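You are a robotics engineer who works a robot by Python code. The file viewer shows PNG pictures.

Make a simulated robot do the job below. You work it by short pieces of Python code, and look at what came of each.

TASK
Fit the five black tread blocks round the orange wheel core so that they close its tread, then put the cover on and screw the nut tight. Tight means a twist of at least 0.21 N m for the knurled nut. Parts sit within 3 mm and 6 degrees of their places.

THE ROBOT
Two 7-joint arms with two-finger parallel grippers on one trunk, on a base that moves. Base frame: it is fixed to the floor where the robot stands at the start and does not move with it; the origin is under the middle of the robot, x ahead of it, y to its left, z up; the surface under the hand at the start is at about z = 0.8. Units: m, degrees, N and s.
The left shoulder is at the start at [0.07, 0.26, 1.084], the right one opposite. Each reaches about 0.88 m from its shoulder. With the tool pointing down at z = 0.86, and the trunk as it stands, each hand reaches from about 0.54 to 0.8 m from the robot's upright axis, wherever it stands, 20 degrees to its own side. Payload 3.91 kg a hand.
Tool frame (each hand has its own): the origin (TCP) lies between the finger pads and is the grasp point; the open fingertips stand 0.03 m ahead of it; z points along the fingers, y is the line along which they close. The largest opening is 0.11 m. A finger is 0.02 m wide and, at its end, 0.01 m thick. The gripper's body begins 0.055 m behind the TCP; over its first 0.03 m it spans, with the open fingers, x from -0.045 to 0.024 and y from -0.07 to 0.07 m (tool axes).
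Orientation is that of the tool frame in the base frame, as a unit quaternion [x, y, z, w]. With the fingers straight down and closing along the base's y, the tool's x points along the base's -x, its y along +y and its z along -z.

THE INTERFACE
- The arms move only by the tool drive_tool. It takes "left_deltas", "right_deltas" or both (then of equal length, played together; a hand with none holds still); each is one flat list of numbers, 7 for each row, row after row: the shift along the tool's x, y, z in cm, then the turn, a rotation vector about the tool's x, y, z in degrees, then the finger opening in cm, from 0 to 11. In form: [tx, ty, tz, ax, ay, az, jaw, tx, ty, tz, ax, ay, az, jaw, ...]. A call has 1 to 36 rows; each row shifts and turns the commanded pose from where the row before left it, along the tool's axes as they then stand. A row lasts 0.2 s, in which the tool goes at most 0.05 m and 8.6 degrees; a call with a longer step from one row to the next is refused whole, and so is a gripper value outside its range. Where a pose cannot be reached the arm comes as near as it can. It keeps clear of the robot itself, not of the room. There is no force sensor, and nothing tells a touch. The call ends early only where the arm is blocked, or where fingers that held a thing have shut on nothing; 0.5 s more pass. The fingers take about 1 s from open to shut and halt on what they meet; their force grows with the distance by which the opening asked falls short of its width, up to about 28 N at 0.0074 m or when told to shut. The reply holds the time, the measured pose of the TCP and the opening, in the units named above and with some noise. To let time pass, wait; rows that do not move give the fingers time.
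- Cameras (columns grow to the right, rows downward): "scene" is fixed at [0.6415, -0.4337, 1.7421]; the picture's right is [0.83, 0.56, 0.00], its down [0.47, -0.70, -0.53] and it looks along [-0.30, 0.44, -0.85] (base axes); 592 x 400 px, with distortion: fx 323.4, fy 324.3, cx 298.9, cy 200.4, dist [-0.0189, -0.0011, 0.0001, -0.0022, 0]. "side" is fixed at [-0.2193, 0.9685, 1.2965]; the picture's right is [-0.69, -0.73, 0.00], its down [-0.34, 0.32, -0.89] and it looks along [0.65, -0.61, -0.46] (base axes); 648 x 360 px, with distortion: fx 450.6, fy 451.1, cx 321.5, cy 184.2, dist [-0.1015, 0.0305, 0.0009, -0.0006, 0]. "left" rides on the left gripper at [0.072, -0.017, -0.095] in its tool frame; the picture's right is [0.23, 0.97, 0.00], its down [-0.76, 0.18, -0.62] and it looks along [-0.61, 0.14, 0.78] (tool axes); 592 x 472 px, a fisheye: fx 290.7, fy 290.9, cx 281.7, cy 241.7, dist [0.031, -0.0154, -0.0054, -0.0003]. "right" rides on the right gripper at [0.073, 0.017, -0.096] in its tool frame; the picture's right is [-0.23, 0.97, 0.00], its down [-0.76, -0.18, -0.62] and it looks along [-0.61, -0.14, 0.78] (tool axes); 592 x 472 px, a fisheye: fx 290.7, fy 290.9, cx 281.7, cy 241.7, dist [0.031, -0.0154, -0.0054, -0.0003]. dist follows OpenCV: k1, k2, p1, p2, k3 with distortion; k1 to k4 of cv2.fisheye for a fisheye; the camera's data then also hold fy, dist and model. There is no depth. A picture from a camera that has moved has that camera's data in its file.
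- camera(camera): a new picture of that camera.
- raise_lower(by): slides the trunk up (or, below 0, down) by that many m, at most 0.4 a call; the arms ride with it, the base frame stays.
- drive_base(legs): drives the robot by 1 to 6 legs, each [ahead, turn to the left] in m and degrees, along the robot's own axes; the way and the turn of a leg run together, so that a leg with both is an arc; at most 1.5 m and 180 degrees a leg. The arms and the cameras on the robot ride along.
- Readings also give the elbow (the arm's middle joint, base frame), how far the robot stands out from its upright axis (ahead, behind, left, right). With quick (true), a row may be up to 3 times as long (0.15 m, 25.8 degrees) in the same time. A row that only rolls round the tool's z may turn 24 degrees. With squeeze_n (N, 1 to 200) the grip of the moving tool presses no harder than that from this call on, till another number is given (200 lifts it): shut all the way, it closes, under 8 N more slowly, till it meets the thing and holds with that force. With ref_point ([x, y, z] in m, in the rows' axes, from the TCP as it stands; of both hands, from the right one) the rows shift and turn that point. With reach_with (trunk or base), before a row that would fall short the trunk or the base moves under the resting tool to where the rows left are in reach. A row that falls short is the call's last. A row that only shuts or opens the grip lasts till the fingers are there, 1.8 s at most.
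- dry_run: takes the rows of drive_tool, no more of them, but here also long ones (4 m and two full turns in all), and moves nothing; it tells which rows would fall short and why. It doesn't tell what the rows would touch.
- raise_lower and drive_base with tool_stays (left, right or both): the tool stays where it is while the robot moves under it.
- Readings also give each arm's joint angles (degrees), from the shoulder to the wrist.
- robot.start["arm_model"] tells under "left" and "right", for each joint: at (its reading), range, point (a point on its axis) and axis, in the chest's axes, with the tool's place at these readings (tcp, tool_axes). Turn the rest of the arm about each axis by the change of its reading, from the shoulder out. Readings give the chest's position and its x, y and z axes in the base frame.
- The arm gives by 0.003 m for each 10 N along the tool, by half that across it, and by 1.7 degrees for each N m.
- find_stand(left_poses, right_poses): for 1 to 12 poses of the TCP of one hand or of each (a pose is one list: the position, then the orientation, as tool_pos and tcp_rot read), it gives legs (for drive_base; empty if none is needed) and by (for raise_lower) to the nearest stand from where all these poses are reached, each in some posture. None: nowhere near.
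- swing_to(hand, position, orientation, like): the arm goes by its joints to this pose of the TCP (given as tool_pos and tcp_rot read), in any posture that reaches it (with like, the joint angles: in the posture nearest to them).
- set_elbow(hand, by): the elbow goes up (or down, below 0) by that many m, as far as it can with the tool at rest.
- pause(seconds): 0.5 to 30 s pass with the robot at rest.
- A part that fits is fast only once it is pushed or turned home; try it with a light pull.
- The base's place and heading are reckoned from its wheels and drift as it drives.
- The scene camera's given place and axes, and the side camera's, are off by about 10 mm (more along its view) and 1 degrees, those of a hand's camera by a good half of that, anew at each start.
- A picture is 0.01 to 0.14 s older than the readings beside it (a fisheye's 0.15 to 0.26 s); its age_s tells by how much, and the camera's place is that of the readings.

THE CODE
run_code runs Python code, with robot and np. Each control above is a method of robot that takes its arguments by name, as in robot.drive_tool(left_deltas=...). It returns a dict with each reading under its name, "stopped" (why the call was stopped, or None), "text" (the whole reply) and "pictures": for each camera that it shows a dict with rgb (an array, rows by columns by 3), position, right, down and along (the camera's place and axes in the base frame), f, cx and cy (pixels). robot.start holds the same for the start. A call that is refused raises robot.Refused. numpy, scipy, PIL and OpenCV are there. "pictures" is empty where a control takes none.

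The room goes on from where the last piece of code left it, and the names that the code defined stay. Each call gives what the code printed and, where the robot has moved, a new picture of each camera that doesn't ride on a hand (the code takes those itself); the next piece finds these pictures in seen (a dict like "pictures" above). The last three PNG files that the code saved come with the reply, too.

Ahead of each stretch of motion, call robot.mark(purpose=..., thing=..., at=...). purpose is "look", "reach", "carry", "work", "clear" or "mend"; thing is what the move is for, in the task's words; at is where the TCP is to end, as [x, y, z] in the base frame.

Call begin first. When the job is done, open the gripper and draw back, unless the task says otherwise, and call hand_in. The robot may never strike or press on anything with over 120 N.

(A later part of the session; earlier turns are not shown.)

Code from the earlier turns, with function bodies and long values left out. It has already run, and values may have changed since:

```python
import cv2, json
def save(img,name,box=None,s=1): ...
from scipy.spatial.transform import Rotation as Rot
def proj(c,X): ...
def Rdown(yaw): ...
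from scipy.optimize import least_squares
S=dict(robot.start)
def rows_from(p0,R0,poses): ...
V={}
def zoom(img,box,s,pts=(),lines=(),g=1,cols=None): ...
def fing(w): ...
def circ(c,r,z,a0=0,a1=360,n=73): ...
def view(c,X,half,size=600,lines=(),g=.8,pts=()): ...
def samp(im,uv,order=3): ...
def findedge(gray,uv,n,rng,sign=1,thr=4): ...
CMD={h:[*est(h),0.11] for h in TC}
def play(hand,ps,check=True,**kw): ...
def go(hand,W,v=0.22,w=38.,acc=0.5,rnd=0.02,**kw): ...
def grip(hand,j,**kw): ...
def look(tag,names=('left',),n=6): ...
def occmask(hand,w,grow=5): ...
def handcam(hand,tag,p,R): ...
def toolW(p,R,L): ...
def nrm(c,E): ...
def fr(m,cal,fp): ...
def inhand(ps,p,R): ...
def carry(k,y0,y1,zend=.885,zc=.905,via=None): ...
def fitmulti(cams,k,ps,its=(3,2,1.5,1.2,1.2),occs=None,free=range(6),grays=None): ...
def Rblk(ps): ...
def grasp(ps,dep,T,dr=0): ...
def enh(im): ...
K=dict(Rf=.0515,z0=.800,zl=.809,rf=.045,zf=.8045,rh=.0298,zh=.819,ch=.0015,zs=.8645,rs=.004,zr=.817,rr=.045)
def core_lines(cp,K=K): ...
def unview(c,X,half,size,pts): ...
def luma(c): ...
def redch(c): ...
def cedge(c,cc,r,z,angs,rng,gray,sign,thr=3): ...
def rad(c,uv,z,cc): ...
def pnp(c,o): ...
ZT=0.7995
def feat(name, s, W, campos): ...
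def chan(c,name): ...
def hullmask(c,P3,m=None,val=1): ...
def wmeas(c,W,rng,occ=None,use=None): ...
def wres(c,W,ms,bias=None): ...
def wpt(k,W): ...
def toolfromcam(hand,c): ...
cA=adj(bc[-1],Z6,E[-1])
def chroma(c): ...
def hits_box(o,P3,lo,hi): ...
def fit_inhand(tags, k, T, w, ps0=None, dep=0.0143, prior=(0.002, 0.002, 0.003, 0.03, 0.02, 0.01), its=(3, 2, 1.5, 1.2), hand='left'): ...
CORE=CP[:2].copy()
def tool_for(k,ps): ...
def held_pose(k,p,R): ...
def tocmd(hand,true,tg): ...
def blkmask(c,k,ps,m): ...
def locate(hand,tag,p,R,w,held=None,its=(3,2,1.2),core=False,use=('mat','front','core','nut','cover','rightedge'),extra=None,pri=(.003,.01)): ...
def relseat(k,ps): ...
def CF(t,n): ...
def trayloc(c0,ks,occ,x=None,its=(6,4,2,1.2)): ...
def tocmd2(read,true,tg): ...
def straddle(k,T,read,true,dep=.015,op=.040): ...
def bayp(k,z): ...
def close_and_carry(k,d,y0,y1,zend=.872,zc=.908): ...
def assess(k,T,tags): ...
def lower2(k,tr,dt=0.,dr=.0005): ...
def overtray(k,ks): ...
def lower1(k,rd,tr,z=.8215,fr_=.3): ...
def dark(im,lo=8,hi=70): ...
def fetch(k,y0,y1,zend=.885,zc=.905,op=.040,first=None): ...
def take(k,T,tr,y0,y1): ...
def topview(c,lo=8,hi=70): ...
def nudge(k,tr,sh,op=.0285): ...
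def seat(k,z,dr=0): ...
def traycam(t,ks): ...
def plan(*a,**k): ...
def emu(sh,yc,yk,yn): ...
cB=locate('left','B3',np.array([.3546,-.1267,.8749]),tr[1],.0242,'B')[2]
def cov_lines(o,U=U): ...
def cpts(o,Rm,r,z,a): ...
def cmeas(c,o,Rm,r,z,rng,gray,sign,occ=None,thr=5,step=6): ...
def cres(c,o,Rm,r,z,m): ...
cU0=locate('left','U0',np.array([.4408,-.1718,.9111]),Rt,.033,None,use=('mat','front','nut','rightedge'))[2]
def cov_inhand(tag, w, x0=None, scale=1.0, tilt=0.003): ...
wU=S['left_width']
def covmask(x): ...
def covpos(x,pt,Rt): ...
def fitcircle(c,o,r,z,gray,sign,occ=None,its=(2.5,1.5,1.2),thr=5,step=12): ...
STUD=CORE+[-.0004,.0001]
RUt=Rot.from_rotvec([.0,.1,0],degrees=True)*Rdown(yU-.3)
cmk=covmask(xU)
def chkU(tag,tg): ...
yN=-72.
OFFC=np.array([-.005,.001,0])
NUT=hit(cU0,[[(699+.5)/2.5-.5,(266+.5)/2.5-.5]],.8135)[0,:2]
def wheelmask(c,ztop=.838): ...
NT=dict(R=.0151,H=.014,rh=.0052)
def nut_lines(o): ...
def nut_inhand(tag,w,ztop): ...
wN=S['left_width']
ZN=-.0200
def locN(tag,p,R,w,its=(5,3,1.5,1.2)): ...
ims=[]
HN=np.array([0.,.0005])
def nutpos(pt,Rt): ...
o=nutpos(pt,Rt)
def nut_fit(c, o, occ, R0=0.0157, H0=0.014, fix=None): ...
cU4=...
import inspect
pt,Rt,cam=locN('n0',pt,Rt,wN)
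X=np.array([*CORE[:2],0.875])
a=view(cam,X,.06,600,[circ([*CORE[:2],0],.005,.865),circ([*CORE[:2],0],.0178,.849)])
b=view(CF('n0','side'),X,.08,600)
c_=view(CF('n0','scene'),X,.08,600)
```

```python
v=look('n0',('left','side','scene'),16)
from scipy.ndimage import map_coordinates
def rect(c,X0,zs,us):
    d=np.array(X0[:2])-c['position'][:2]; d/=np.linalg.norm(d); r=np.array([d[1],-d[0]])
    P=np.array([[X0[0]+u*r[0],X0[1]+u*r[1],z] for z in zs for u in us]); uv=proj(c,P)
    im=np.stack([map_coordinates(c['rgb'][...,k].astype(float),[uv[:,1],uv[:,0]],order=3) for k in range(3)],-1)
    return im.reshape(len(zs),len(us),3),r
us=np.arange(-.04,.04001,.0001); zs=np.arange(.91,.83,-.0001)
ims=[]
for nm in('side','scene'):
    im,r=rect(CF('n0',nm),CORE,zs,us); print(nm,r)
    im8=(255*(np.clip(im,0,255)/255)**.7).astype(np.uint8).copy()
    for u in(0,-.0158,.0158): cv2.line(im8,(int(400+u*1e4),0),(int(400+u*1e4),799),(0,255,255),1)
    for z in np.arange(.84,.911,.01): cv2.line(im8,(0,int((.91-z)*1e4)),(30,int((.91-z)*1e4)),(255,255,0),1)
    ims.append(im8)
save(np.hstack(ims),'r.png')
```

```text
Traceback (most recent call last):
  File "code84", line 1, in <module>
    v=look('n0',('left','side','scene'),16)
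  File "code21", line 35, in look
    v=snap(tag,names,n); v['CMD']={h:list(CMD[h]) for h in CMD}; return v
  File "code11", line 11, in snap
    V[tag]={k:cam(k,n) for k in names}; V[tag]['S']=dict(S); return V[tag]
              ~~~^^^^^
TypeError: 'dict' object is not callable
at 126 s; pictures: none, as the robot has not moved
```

```python
import linecache
hc=cam
def cam(name,n=6):
    ps=[robot.camera(camera=name)['pictures'][name] for i in range(n)]
    c=dict(ps[-1]); c['rgb']=np.clip(np.mean([p['rgb'].astype(np.float32) for p in ps],0)+.5,0,255).astype(np.uint8)
    for k in ['position','right','down','along']: c[k]=np.mean([p[k] for p in ps],0)
    return c
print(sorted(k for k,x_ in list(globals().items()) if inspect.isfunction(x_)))
look('n0',('left','side','scene'),16)
from scipy.ndimage import map_coordinates
def vrect(c,X0,zs,us):
    d=np.array(X0[:2])-c['position'][:2]; d/=np.linalg.norm(d); r=np.array([d[1],-d[0]])
    UU,ZZ=np.meshgrid(us,zs); P=np.c_[X0[0]+UU.ravel()*r[0],X0[1]+UU.ravel()*r[1],ZZ.ravel()]; uv=proj(c,P)
    im=np.stack([map_coordinates(c['rgb'][...,k].astype(float),[uv[:,1],uv[:,0]],order=3) for k in range(3)],-1)
    return im.reshape(len(zs),len(us),3),r
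US=np.arange(-.04,.03999,.0001); ZS=.91-np.arange(800)*.0001
def vshow(tag,nm):
    im,r=vrect(CF(tag,nm),CORE,ZS,US)
    im8=(255*(np.clip(im,0,255)/255)**.7).astype(np.uint8).copy()
    for u in(0,-.0158,.0158): cv2.line(im8,(int(400+u*1e4),0),(int(400+u*1e4),799),(0,255,255),1)
    for z in np.arange(.84,.911,.01): cv2.line(im8,(0,int((.91-z)*1e4)),(30,int((.91-z)*1e4)),(255,255,0),1)
    return im8
save(np.hstack([vshow('n0','side'),vshow('n0','scene')]),'r.png')
```

```text
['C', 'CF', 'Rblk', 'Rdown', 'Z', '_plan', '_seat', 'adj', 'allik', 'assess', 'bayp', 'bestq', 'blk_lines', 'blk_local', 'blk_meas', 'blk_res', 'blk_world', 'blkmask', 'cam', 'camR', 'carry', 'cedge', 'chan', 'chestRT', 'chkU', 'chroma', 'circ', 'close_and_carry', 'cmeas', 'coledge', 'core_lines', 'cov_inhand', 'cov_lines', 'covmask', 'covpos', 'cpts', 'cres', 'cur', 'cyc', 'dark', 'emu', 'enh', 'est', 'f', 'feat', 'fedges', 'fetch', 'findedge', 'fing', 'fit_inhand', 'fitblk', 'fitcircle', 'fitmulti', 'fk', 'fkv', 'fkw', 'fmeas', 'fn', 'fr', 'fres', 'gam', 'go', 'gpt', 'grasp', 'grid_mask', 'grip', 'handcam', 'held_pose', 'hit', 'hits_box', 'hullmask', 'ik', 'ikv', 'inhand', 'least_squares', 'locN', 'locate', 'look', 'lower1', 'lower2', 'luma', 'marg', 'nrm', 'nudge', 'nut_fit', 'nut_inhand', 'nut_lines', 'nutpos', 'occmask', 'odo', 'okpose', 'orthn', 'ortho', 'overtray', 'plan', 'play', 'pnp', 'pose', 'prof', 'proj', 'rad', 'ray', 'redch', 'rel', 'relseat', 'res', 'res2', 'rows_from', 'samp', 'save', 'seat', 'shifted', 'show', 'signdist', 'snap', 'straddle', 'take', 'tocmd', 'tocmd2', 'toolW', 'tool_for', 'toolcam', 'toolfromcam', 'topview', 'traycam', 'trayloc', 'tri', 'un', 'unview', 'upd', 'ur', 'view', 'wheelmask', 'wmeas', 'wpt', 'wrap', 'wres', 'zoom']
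at 126 s; pictures: r.png
```

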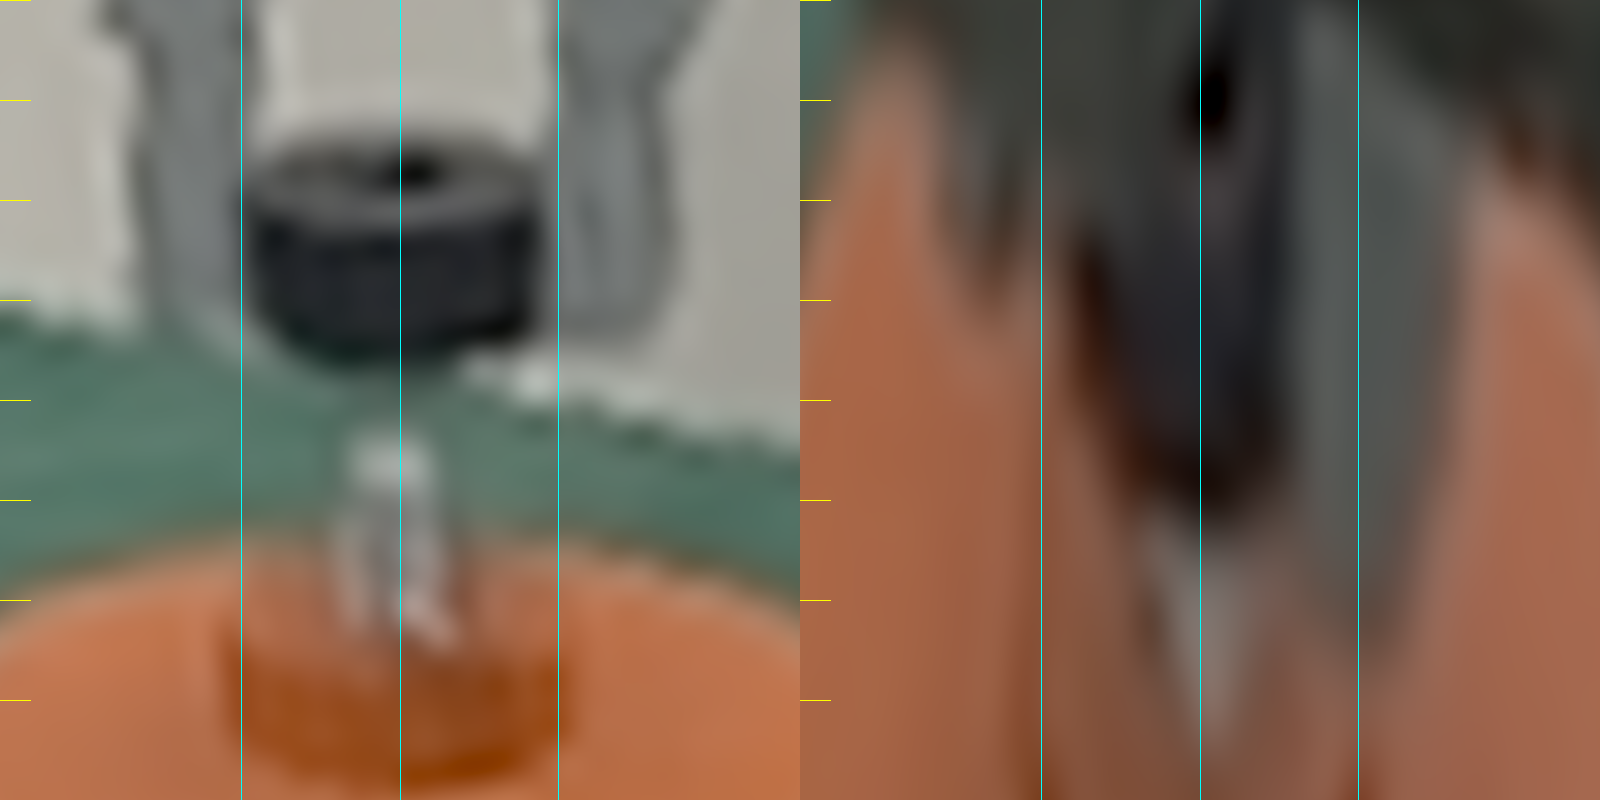

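```python
robot.mark(purpose='carry',thing='knurled nut onto the stud',at=[0.3196,-0.0981,0.891])
r=go('left',[(np.array([0.3196,-0.0981,0.902]),Rdown(yN),0.),(np.array([0.3196,-0.0981,0.891]),Rdown(yN),0.)],v=.025,acc=.08,rnd=.003)
def chkN(tag,pg,Rg,w,n=10):
    look(tag,('left','side','scene'),n)
    p_,R_,c_=locN(tag,pg,Rg,w); p_,R_,c_=locN(tag,p_,R_,w)
    print('cmd-true mm',(CMD['left'][0]-p_)*1e3,'rot err',np.degrees((R_*CMD['left'][1].inv()).as_rotvec()))
    a=view(c_,np.array([*CORE[:2],.855]),.06,800,g=.6)
    save(np.hstack([a,vshow(tag,'side')]),tag+'.png')
    return p_,R_,c_
pt,Rt,hc=chkN('n1',pt+[0.0005,-.0004,-.019],Rt,wN)
print(V['n1']['left']['position']-V['n0']['left']['position'])
```

```text
left meas [ 0.3207 -0.0986  0.8925] cmd [ 0.3196 -0.0981  0.891 ] diff mm [ 1.1 -0.5  1.5] rot [0.   0.   0.14] w 0.0309 [62.7, -0.2, -123.0, 112.5, -70.2, -37.5, 159.9] t 127.9 chest 1.4126 None
located [ 0.3236 -0.0992  0.8914] d mm [ 0.92 -0.93  0.58] deg [-0.14  0.05 -0.03] core mm [0. 0.] [('mat', 38, 0.31), ('front', 16, 0.09)]
located [ 0.3237 -0.0992  0.8914] d mm [0.08 0.02 0.01] deg [-0.    0.04  0.01] core mm [0. 0.] [('mat', 38, 0.31), ('front', 16, 0.09)]
cmd-true mm [-4.053   1.1134 -0.4336] rot err [-0.0567 -0.4368 -0.076 ]
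[-0.0007 -0.0019 -0.0208]
at 128 s; pictures: scene, side, n1.png
```

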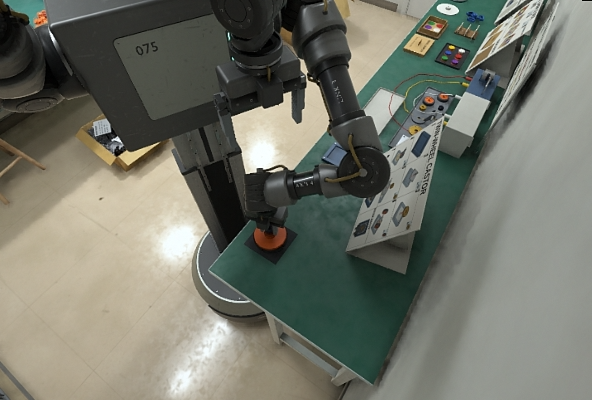

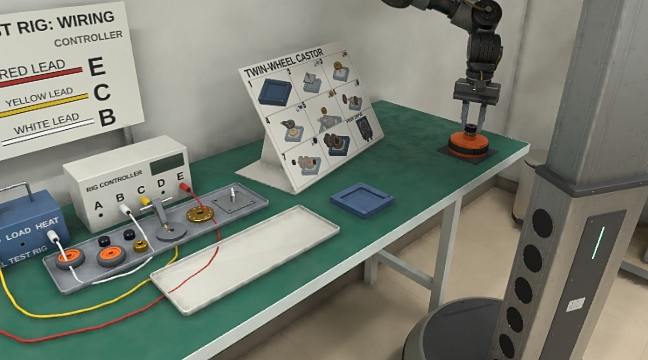

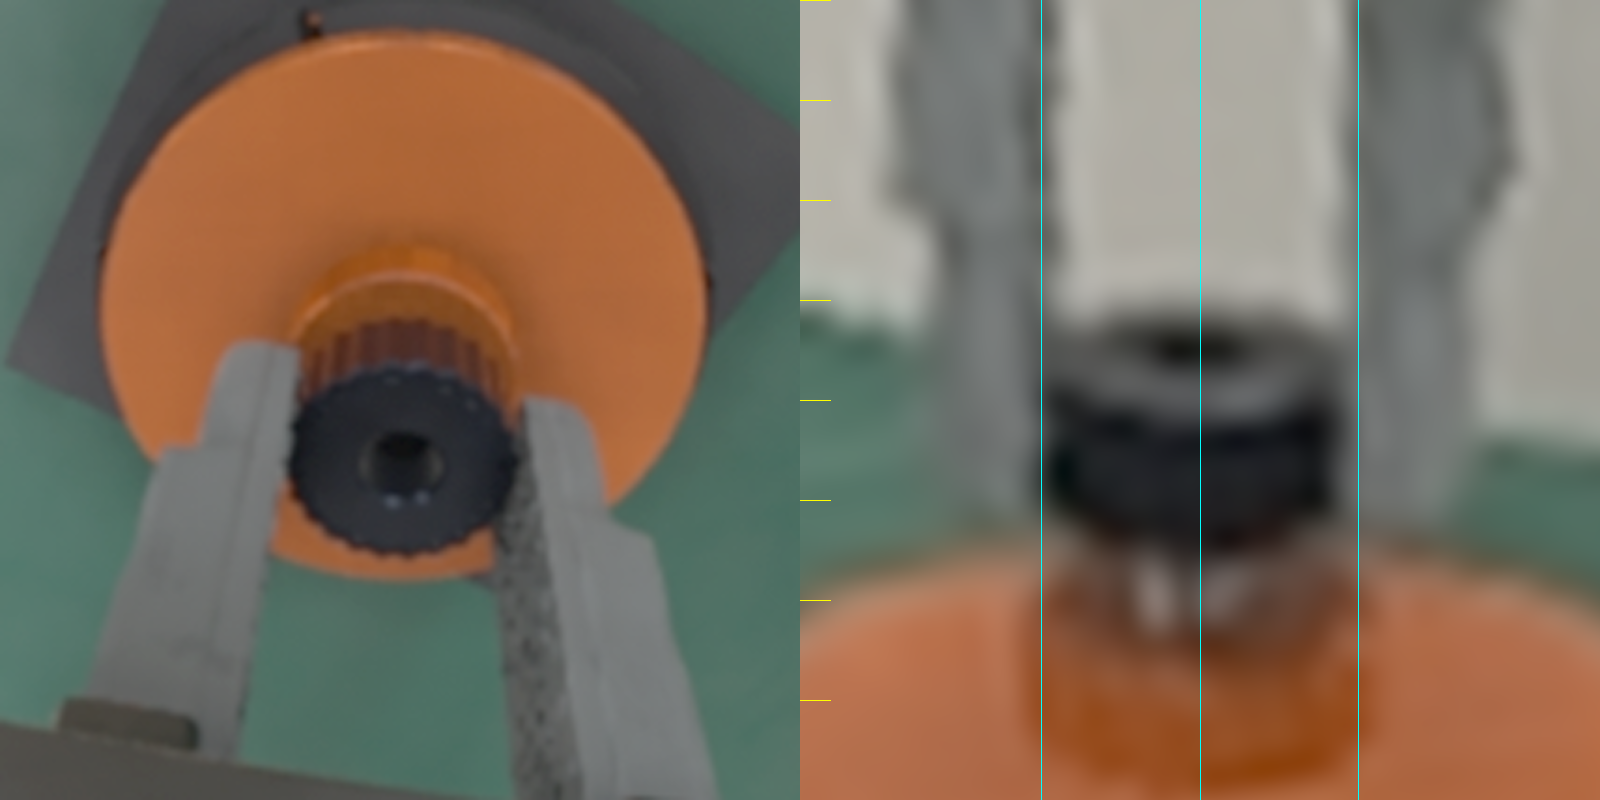

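```python
robot.mark(purpose='carry',thing='knurled nut onto the stud',at=[0.3196,-0.0981,0.8855])
r=go('left',[(np.array([0.3196,-0.0981,0.8855]),Rdown(yN),0.)],v=.02,acc=.08,rnd=.003)
pt,Rt,hc=chkN('n2',pt+[0,0,-.004],Rt,wN)
print(V['n2']['left']['position']-V['n1']['left']['position'])
```

```text
left meas [ 0.3212 -0.0994  0.8887] cmd [ 0.3196 -0.0981  0.8855] diff mm [ 1.6 -1.3  3.2] rot [0.16 0.03 0.14] w 0.0308 [62.3, 0.0, -123.0, 111.8, -69.7, -37.6, 158.9] t 129.0 chest 1.4128 None
located [ 0.3238 -0.0992  0.8879] d mm [ 0.12 -0.03  0.42] deg [ 0.05 -0.11  0.06] core mm [0. 0.] [('mat', 38, 0.24), ('front', 16, 0.13)]
located [ 0.3237 -0.0992  0.8878] d mm [-0.03  0.03 -0.03] deg [-0.02 -0.02 -0.  ] core mm [0. 0.] [('mat', 38, 0.24), ('front', 16, 0.13)]
cmd-true mm [-4.1387  1.1083 -2.3252] rot err [-0.0295 -0.562  -0.0241]
[ 0.0018 -0.0001 -0.0021]
at 129 s; pictures: scene, side, n2.png
```

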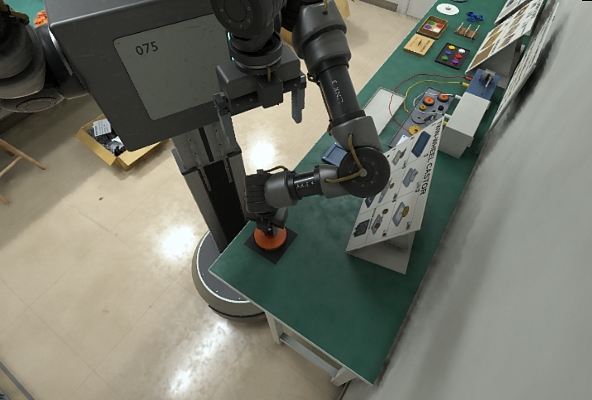

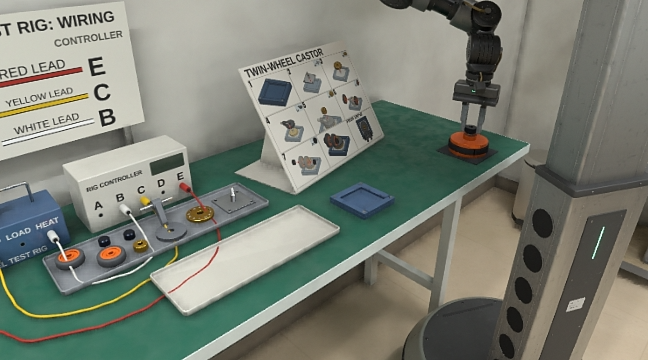

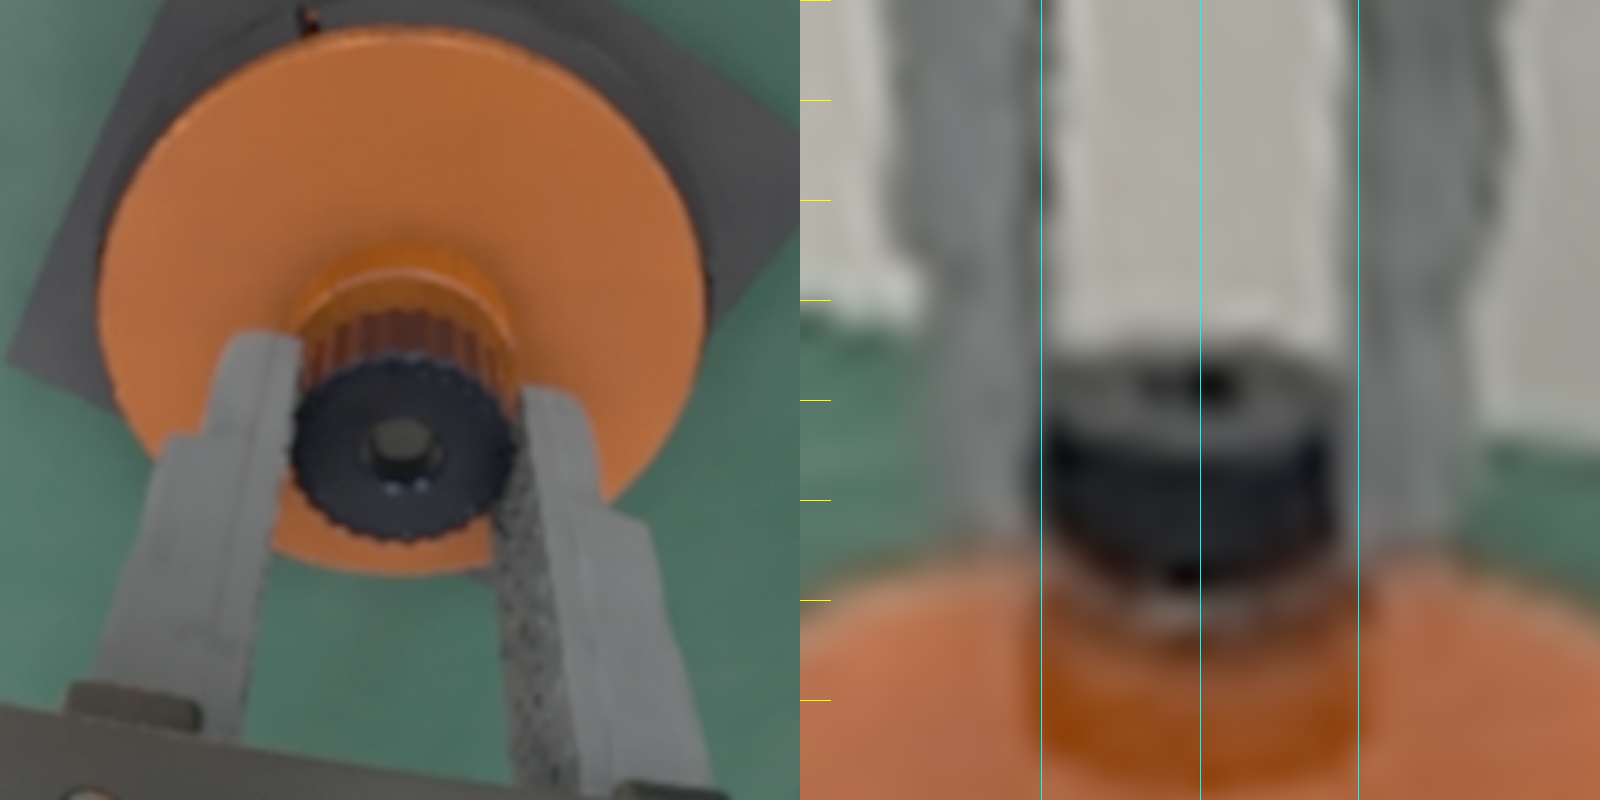

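```python
AXT=np.array([0.0007,0.0002,0])   # nut axis in the tool frame
AXC=CMD['left'][0]+CMD['left'][1].apply(AXT)  # stud axis in command coordinates
def poseN(yaw,z,jaw,axt=None):
    R_=Rdown(yaw); p_=AXC-R_.apply(AXT if axt is None else axt); p_=p_.copy(); p_[2]=z; return (p_,R_,jaw)
def ramp(total,step,nr=3):
    n=int(np.ceil(abs(total)/step))+nr
    w_=np.minimum(1,np.minimum(np.arange(1,n+1),np.arange(n,0,-1))/(nr+1.)); s=np.cumsum(w_)/w_.sum()
    return s
s=ramp(312,18); print(len(s),np.diff(np.r_[0,s])*312)
ps=[poseN(yN-312*a,0.8855-0.0015*a,0.) for a in s]
rows=rows_from(CMD['left'][0],CMD['left'][1],ps)
print(np.array(rows).reshape(-1,7)[:6])
print(robot.dry_run(left_deltas=rows)['text'])
print(S["left joints allow a turn about the tool's z of"])
```

```text
21 [ 4.3333  8.6667 13.     17.3333 17.3333 17.3333 17.3333 17.3333 17.3333 17.3333 17.3333 17.3333 17.3333 17.3333 17.3333 17.3333 17.3333 17.3333 13.
  8.6667  4.3333]
[[ 0.0017 -0.0052  0.0021  0.      0.      4.3333  0.    ]
 [ 0.0038 -0.0103  0.0042  0.      0.      8.6667  0.    ]
 [ 0.0063 -0.0152  0.0063  0.      0.     13.      0.    ]
 [ 0.0091 -0.0199  0.0083  0.      0.     17.3333  0.    ]
 [ 0.0091 -0.0199  0.0083  0.      0.     17.3333  0.    ]
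 [ 0.0091 -0.0199  0.0083  0.      0.     17.3333  0.    ]]
every row is in reach
[340.0, -10.0]
at 129 s; pictures: scene, side
```

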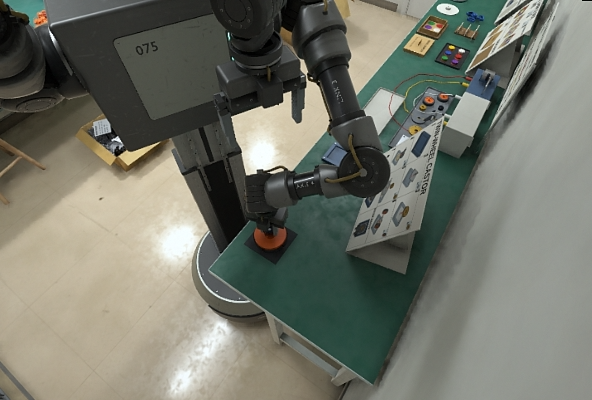

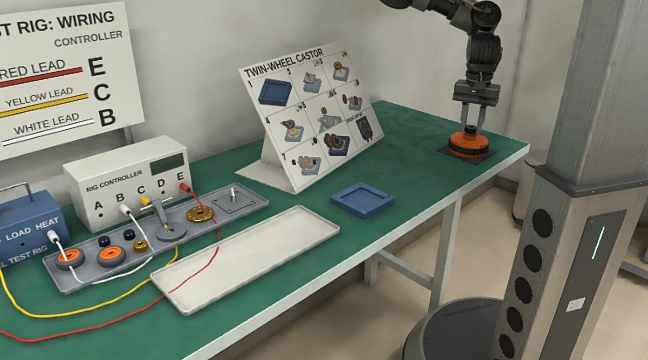

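```python
robot.mark(purpose='work',thing='screw the knurled nut on',at=[float(a) for a in ps[-1][0]])
try:
    r=play('left',ps+[ps[-1]]*2)
    yN=yN-312
    print(r['text'])
    pt,Rt,hc=chkN('n3',CMD['left'][0]+[.0041,-.0011,.002],CMD['left'][1],wN)
except robot.Refused as e:
    print('refused',e)
```

```text
left meas [ 0.323  -0.0972  0.8866] cmd [ 0.3201 -0.0978  0.884 ] diff mm [2.9 0.6 2.6] rot [ 0.02 -0.47  0.1 ] w 0.0308 [66.2, -3.4, -129.7, 112.1, -63.1, -36.1, -150.7] t 133.7 chest 1.413 None
time: 133.7
left_tool_pos: [0.323, -0.0972, 0.8866]
left_tcp_rot: [0.207, 0.978, 0.001, 0.004]
left_width: 0.0308
left_joint angles: [66.2, -3.4, -129.7, 112.1, -63.1, -36.1, -150.7]
left_elbow: [0.5329, -0.0391, 1.2465]
right_tool_pos: [0.3792, -0.1302, 1.3713]
right_tcp_rot: [0.239, 0.971, 0.0, 0.001]
right_width: 0.11
right_joint angles: [141.8, -6.3, -97.0, 113.0, -53.1, 41.1, -139.9]
right_elbow: [0.2552, -0.3464, 1.7068]
left joints allow a turn about the tool's z of: [20.0, -330.0]
trunk travel left (down, up): [-0.924, 0.016]
robot x, y, heading: [0.0735, -0.0392, -27.9]
stands out: [0.486, 0.284, 0.326, 0.323]
chest position: [0.0758, -0.0394, 1.413]
chest axes: [[0.8848, -0.4659, 0.0], [0.4659, 0.8848, -0.0004], [0.0002, 0.0003, 1.0]]
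located [ 0.3257 -0.0978  0.8865] d mm [1.45 1.18 0.54] deg [-0.41 -0.36  0.14] core mm [0. 0.] [('mat', 33, 0.37), ('front', 23, 0.16), ('rightedge', 9, 0.1)]
located [ 0.3256 -0.0977  0.8865] d mm [-0.07  0.07 -0.07] deg [-0.03 -0.04  0.  ] core mm [0. 0.] [('mat', 33, 0.38), ('front', 23, 0.15), ('rightedge', 9, 0.13)]
cmd-true mm [-5.4874 -0.1443 -2.4717] rot err [-0.4378 -0.3976  0.1397]
at 134 s; pictures: scene, side, n3.png
```

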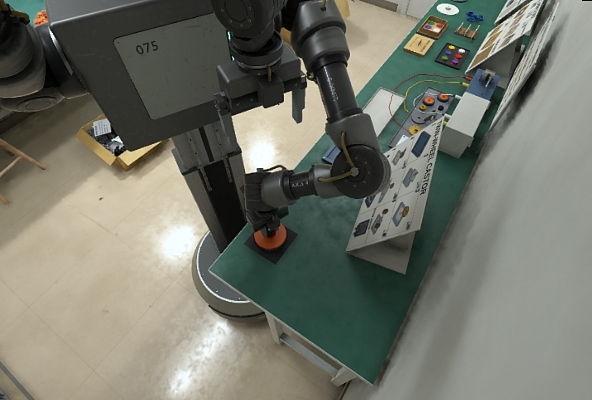

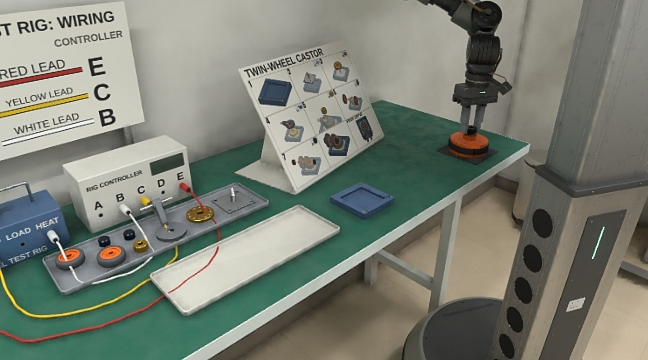

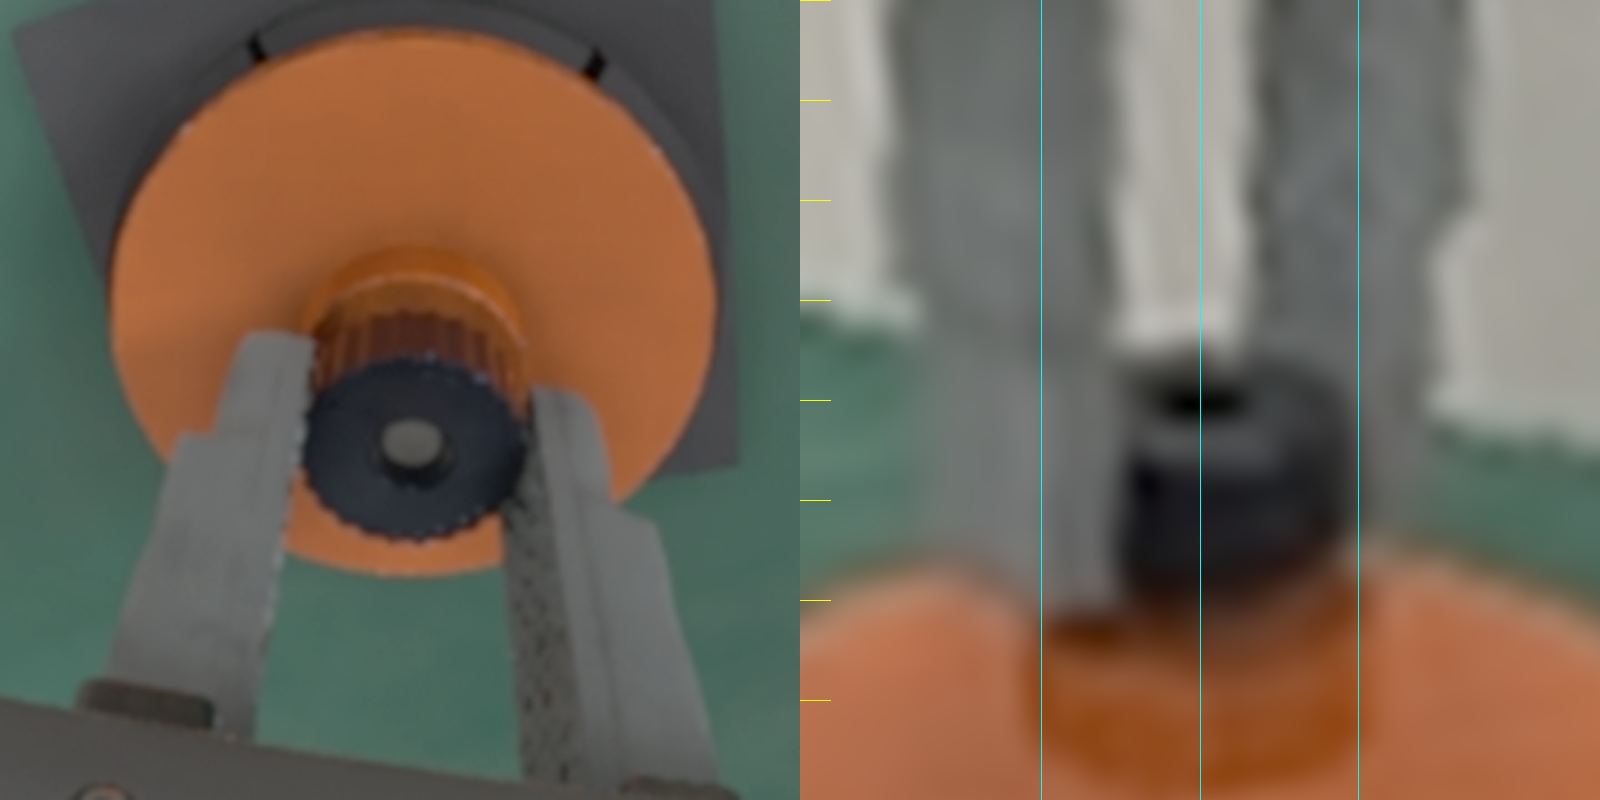

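```python
def crop(tag,box=(235,165,325,255),k=8,g=.5): return zoom(V[tag]['left']['rgb'],box,k,g=g)
save(np.hstack([crop('n1'),crop('n2'),crop('n3')]),'cmp.png')
GAPS=[40.4,136.4,196.4,280.4,352.4]
def gaplines(): return [np.array([[CORE[0]+r_*np.cos(np.radians(a)),CORE[1]+r_*np.sin(np.radians(a)),z] for r_,z in((.05,.816),(.05,.832))]) for a in GAPS]
print(NT,STUD,K)
save(view(hc,np.array([*CORE[:2],.85]),.07,900,gaplines(),g=.6),'g.png')
```

```text
{'R': 0.0155, 'H': 0.0133, 'rh': 0.0052} [ 0.3237 -0.0986] {'Rf': np.float64(0.05004660057060205), 'z0': 0.8, 'zl': np.float64(0.8100560416665524), 'rf': np.float64(0.044637832609306025), 'zf': np.float64(0.807252782843504), 'rh': np.float64(0.02965761876045573), 'zh': np.float64(0.8190635655731364), 'ch': np.float64(0.00164043451870065), 'zs': np.float64(0.865502726345812), 'rs': 0.004, 'zr': np.float64(0.8174854063193733), 'rr': np.float64(0.04346836262019101), 'Rb': np.float64(0.04948691504431105)}
at 134 s; pictures: g.png
```

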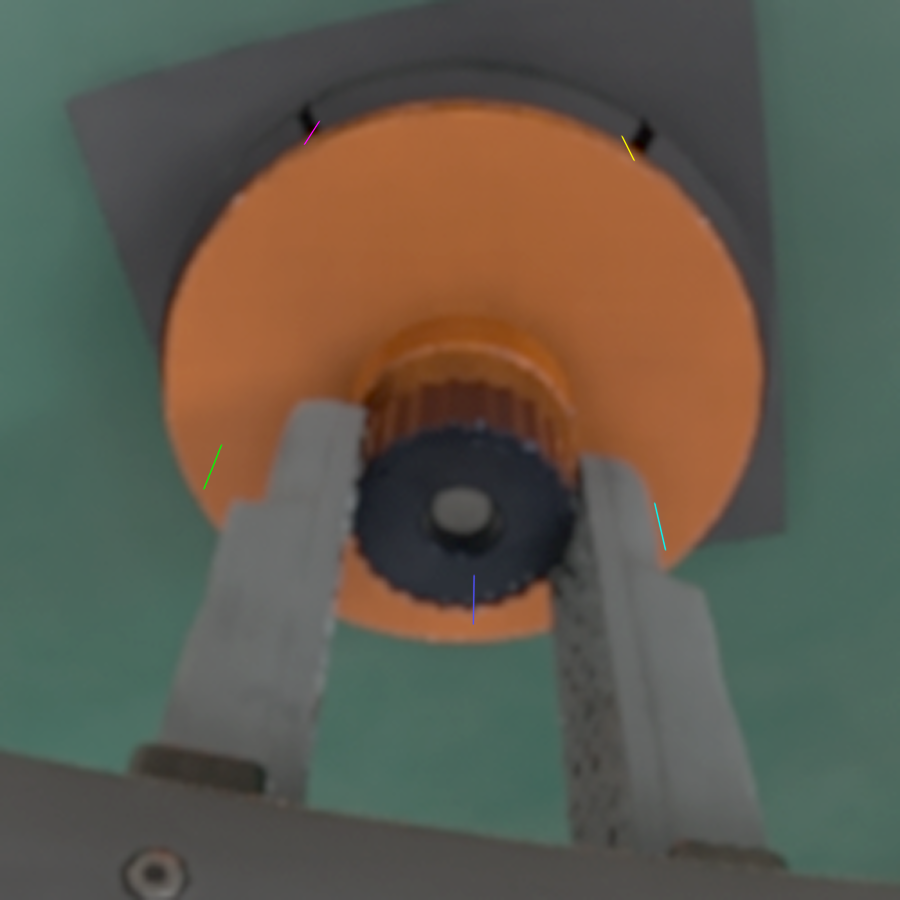

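```python
def crop(tag,box=(240,160,320,250),k=7,g=.5): return zoom(V[tag]['left']['rgb'],box,k,g=g)
save(np.hstack([crop('n1'),crop('n2'),crop('n3')]),'cmp.png')
```

```text
at 134 s; pictures: cmp.png
```

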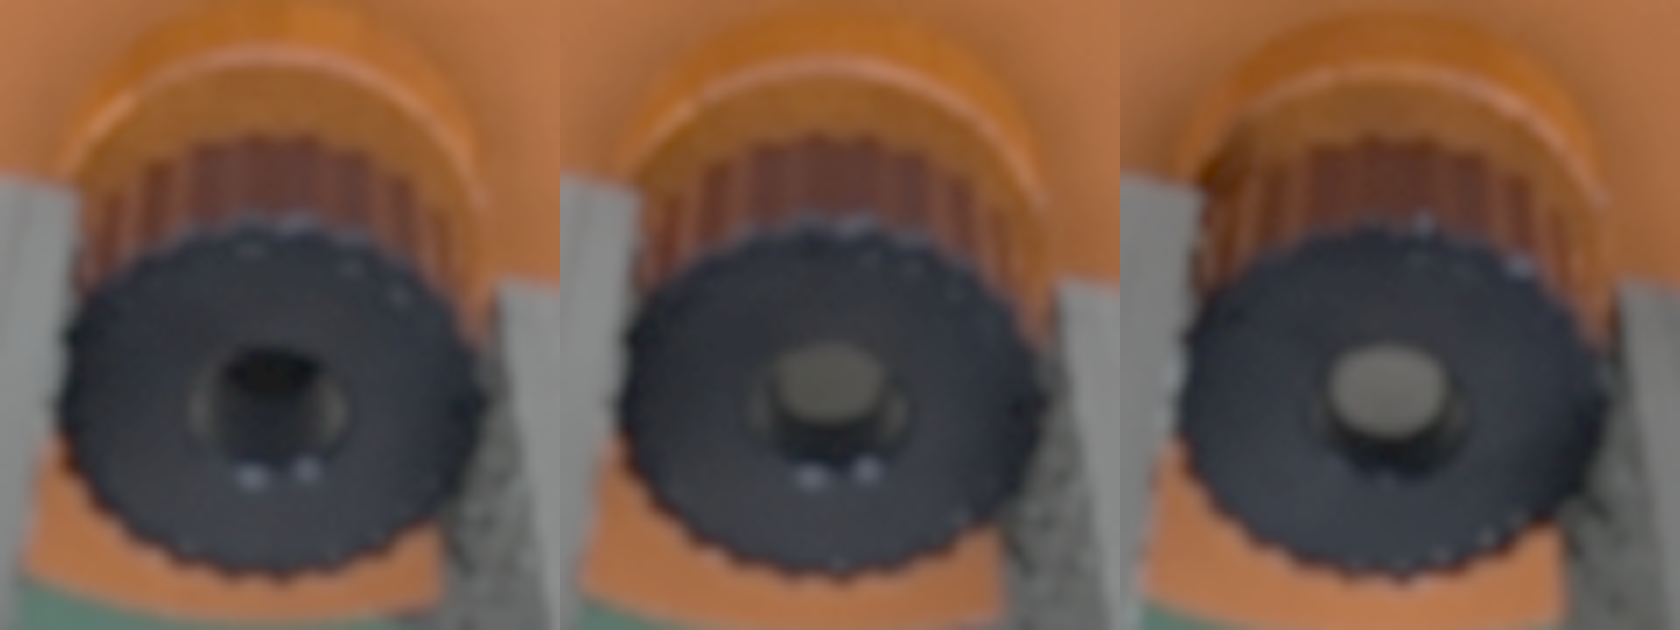

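```python
robot.mark(purpose='work',thing='wind the wrist back for the next turn of the knurled nut',at=[float(a) for a in poseN(-72,.8885,0)[0]])
play('left',[poseN(yN,.8862,0.),poseN(yN,.8862,.043)],check=False)
s=ramp(314,23.5,2); print(np.diff(np.r_[0,s]).max()*314)
ps=[poseN(yN+314*a,0.8862+0.0023*a,.043) for a in s]
r=play('left',ps+[ps[-1]]); yN+=314
pt,Rt,hc=chkN('n4',CMD['left'][0]+[.0041,-.0011,.0],CMD['left'][1],.043)
save(np.hstack([crop('n2'),crop('n3'),crop('n4')]),'cmp.png')
```

```text
left meas [ 0.3225 -0.0977  0.8866] cmd [ 0.3201 -0.0978  0.8862] diff mm [2.4 0.1 0.4] rot [ 0.14  0.09 -0.24] w 0.0427 [66.3, -3.1, -129.6, 112.0, -62.6, -35.6, -151.8] t 135.1 chest 1.413 None
22.428571428571452
left meas [ 0.3209 -0.0982  0.8889] cmd [ 0.3196 -0.0981  0.8885] diff mm [ 1.3 -0.1  0.4] rot [0.13 0.19 0.2 ] w 0.0427 [59.2, 1.8, -118.6, 111.5, -74.5, -39.0, 160.3] t 138.8 chest 1.4133 None
located [ 0.3244 -0.099   0.888 ] d mm [ 0.71  0.2  -0.54] deg [ 0.06 -0.16 -0.73] core mm [0. 0.] [('mat', 38, 0.3), ('front', 16, 0.09)]
located [ 0.3244 -0.099   0.888 ] d mm [-0.03 -0.02 -0.01] deg [ 0.01 -0.02 -0.02] core mm [0. 0.] [('mat', 38, 0.3), ('front', 16, 0.09)]
cmd-true mm [-4.7799  0.9236  0.5425] rot err [ 0.0684 -0.1757 -0.7444]
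at 139 s; pictures: scene, side, n4.png, cmp.png
```

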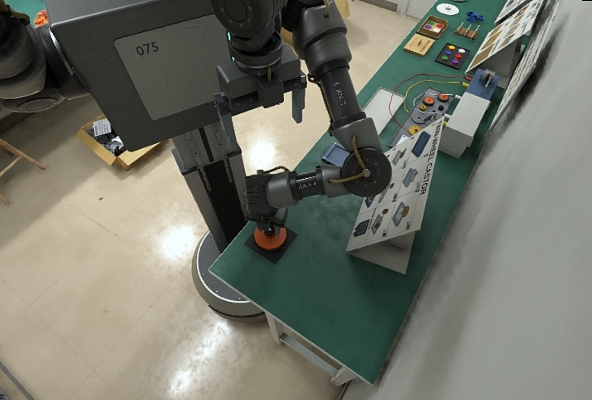

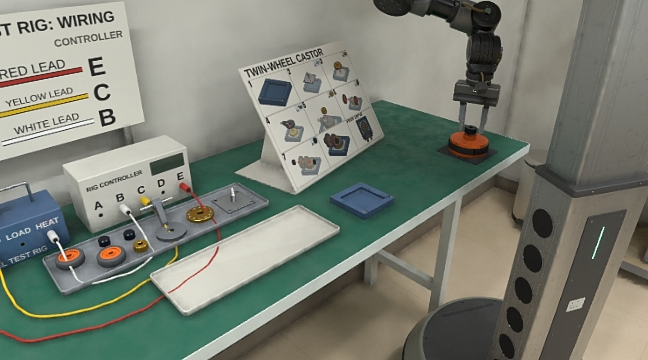

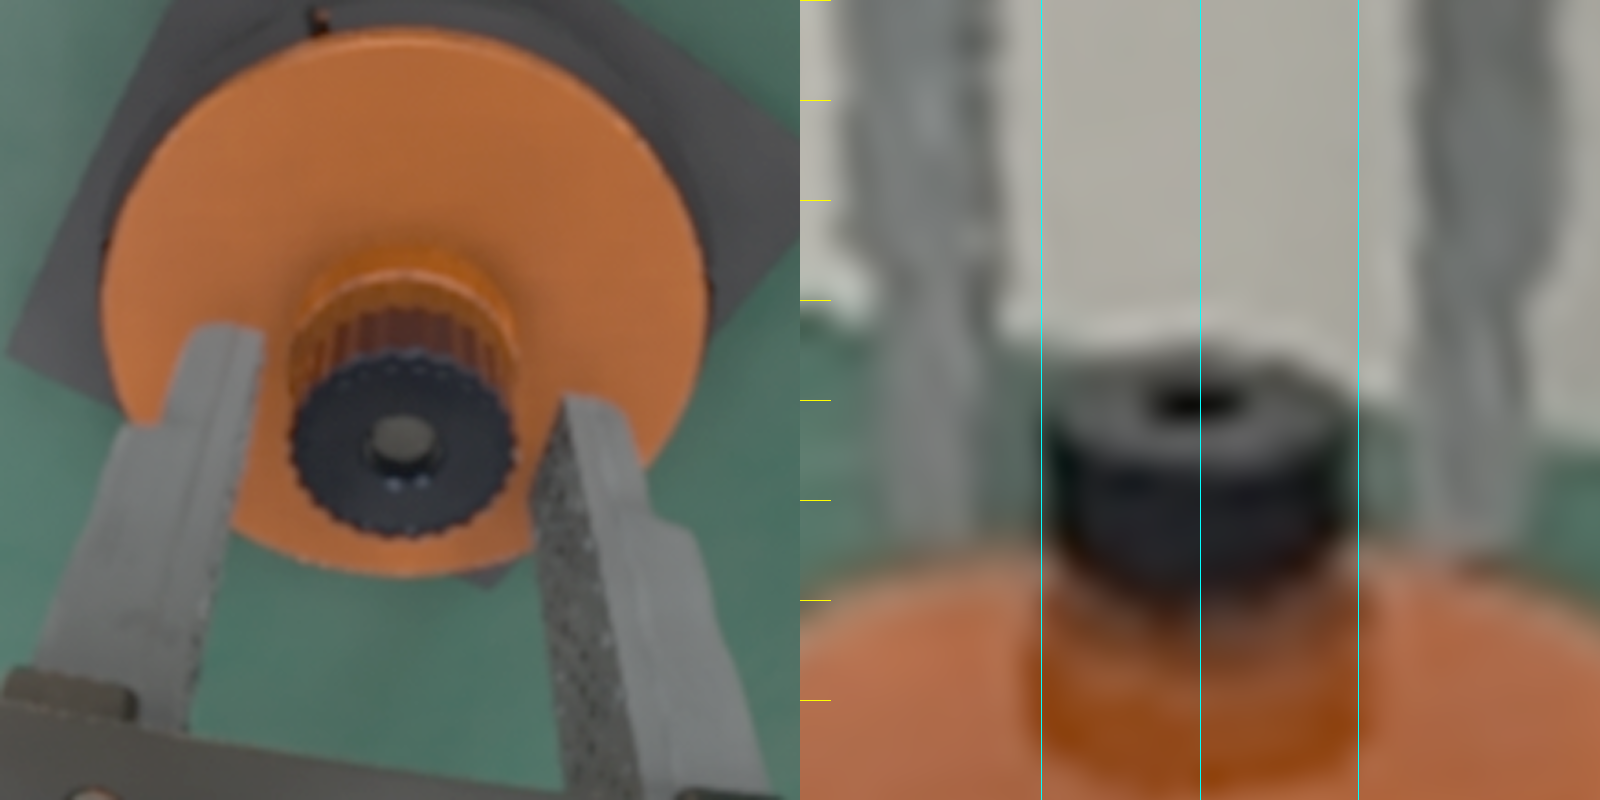

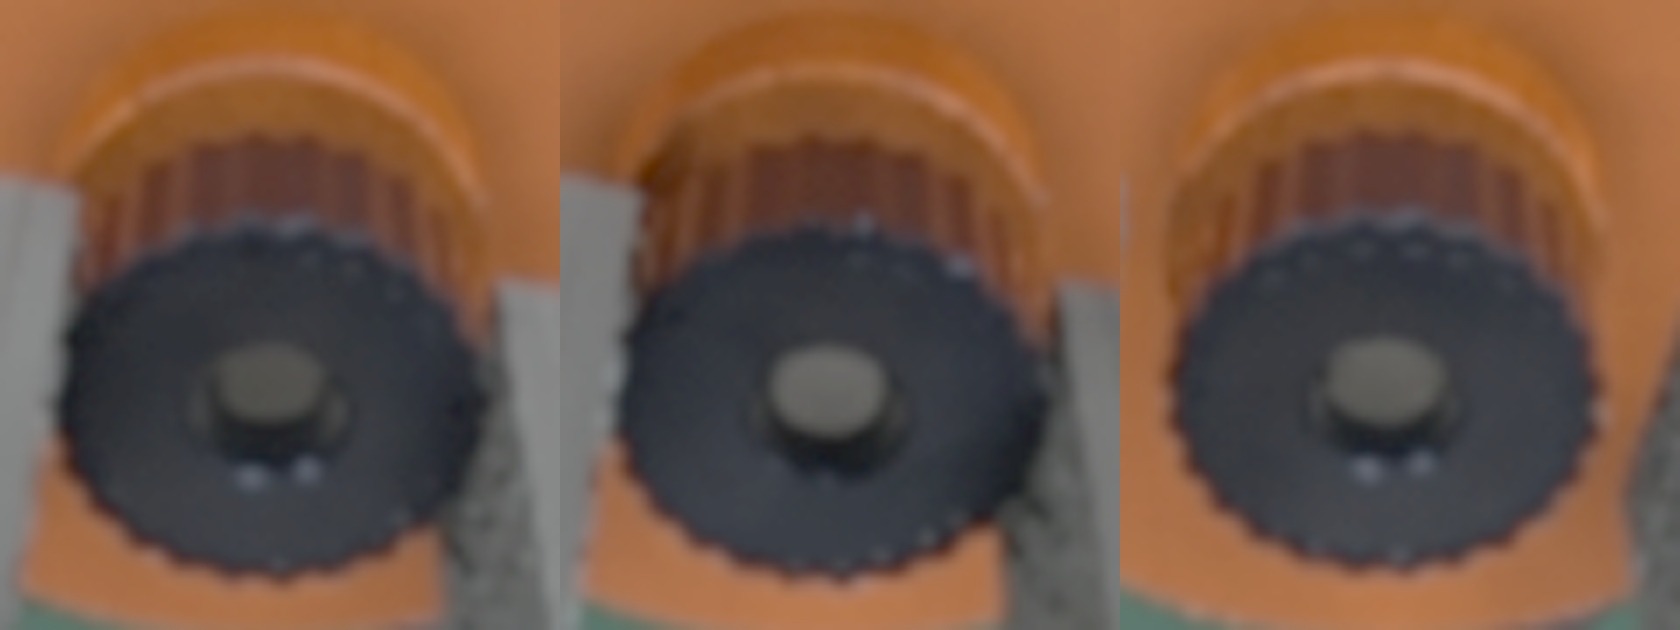

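```python
def stroke(deg,dz,step=20,close=True):
    global yN
    z0=CMD['left'][0][2]
    robot.mark(purpose='work',thing='screw the knurled nut on',at=[float(a) for a in poseN(yN-deg,z0-dz,0)[0]])
    if close: grip('left',0.)
    ps=[poseN(yN-deg*a,z0-dz*a,0.) for a in ramp(deg,step,2)]
    r=play('left',ps+[ps[-1]]*2); yN-=deg; return r
def back(deg,z1):
    global yN
    z0=CMD['left'][0][2]
    robot.mark(purpose='work',thing='wind the wrist back for the next turn of the knurled nut',at=[float(a) for a in poseN(yN+deg,z1,0)[0]])
    grip('left',.043)
    ps=[poseN(yN+deg*a,z0+(z1-z0)*a,.043) for a in ramp(deg,23.5,2)]
    r=play('left',ps); yN+=deg; return r
r=stroke(318,.0020)
pt,Rt,hc=chkN('n5',CMD['left'][0]+[.0048,-.0005,.0],CMD['left'][1],wN)
save(np.hstack([crop('n3'),crop('n4'),crop('n5')]),'cmp.png')
```

```text
left meas [ 0.3213 -0.0987  0.8878] cmd [ 0.3196 -0.0981  0.8885] diff mm [ 1.7 -0.6 -0.7] rot [ 0.19 -0.13 -0.21] w 0.0294 [59.3, 1.8, -118.6, 111.5, -74.6, -39.0, 159.9] t 139.5 chest 1.4133 None
left meas [ 0.3219 -0.0998  0.8866] cmd [ 0.3201 -0.0979  0.8865] diff mm [ 1.8 -1.9  0.1] rot [ 0.03 -0.36 -0.24] w 0.0298 [67.9, -4.8, -131.7, 112.4, -60.7, -35.0, -154.3] t 143.6 chest 1.4122 None
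located [ 0.3258 -0.1001  0.8867] d mm [ 0.89 -1.69  0.22] deg [-0.31 -0.28 -0.04] core mm [0. 0.] [('mat', 38, 0.32), ('front', 16, 0.2), ('rightedge', 8, 0.11)]
located [ 0.3257 -0.1001  0.8867] d mm [-0.05  0.01 -0.05] deg [-0.02 -0.04 -0.  ] core mm [0. 0.] [('mat', 33, 0.34), ('front', 16, 0.19), ('rightedge', 8, 0.13)]
cmd-true mm [-5.6376  2.1811 -0.1698] rot err [-0.3328 -0.3203 -0.0411]
at 144 s; pictures: scene, side, n5.png, cmp.png
```

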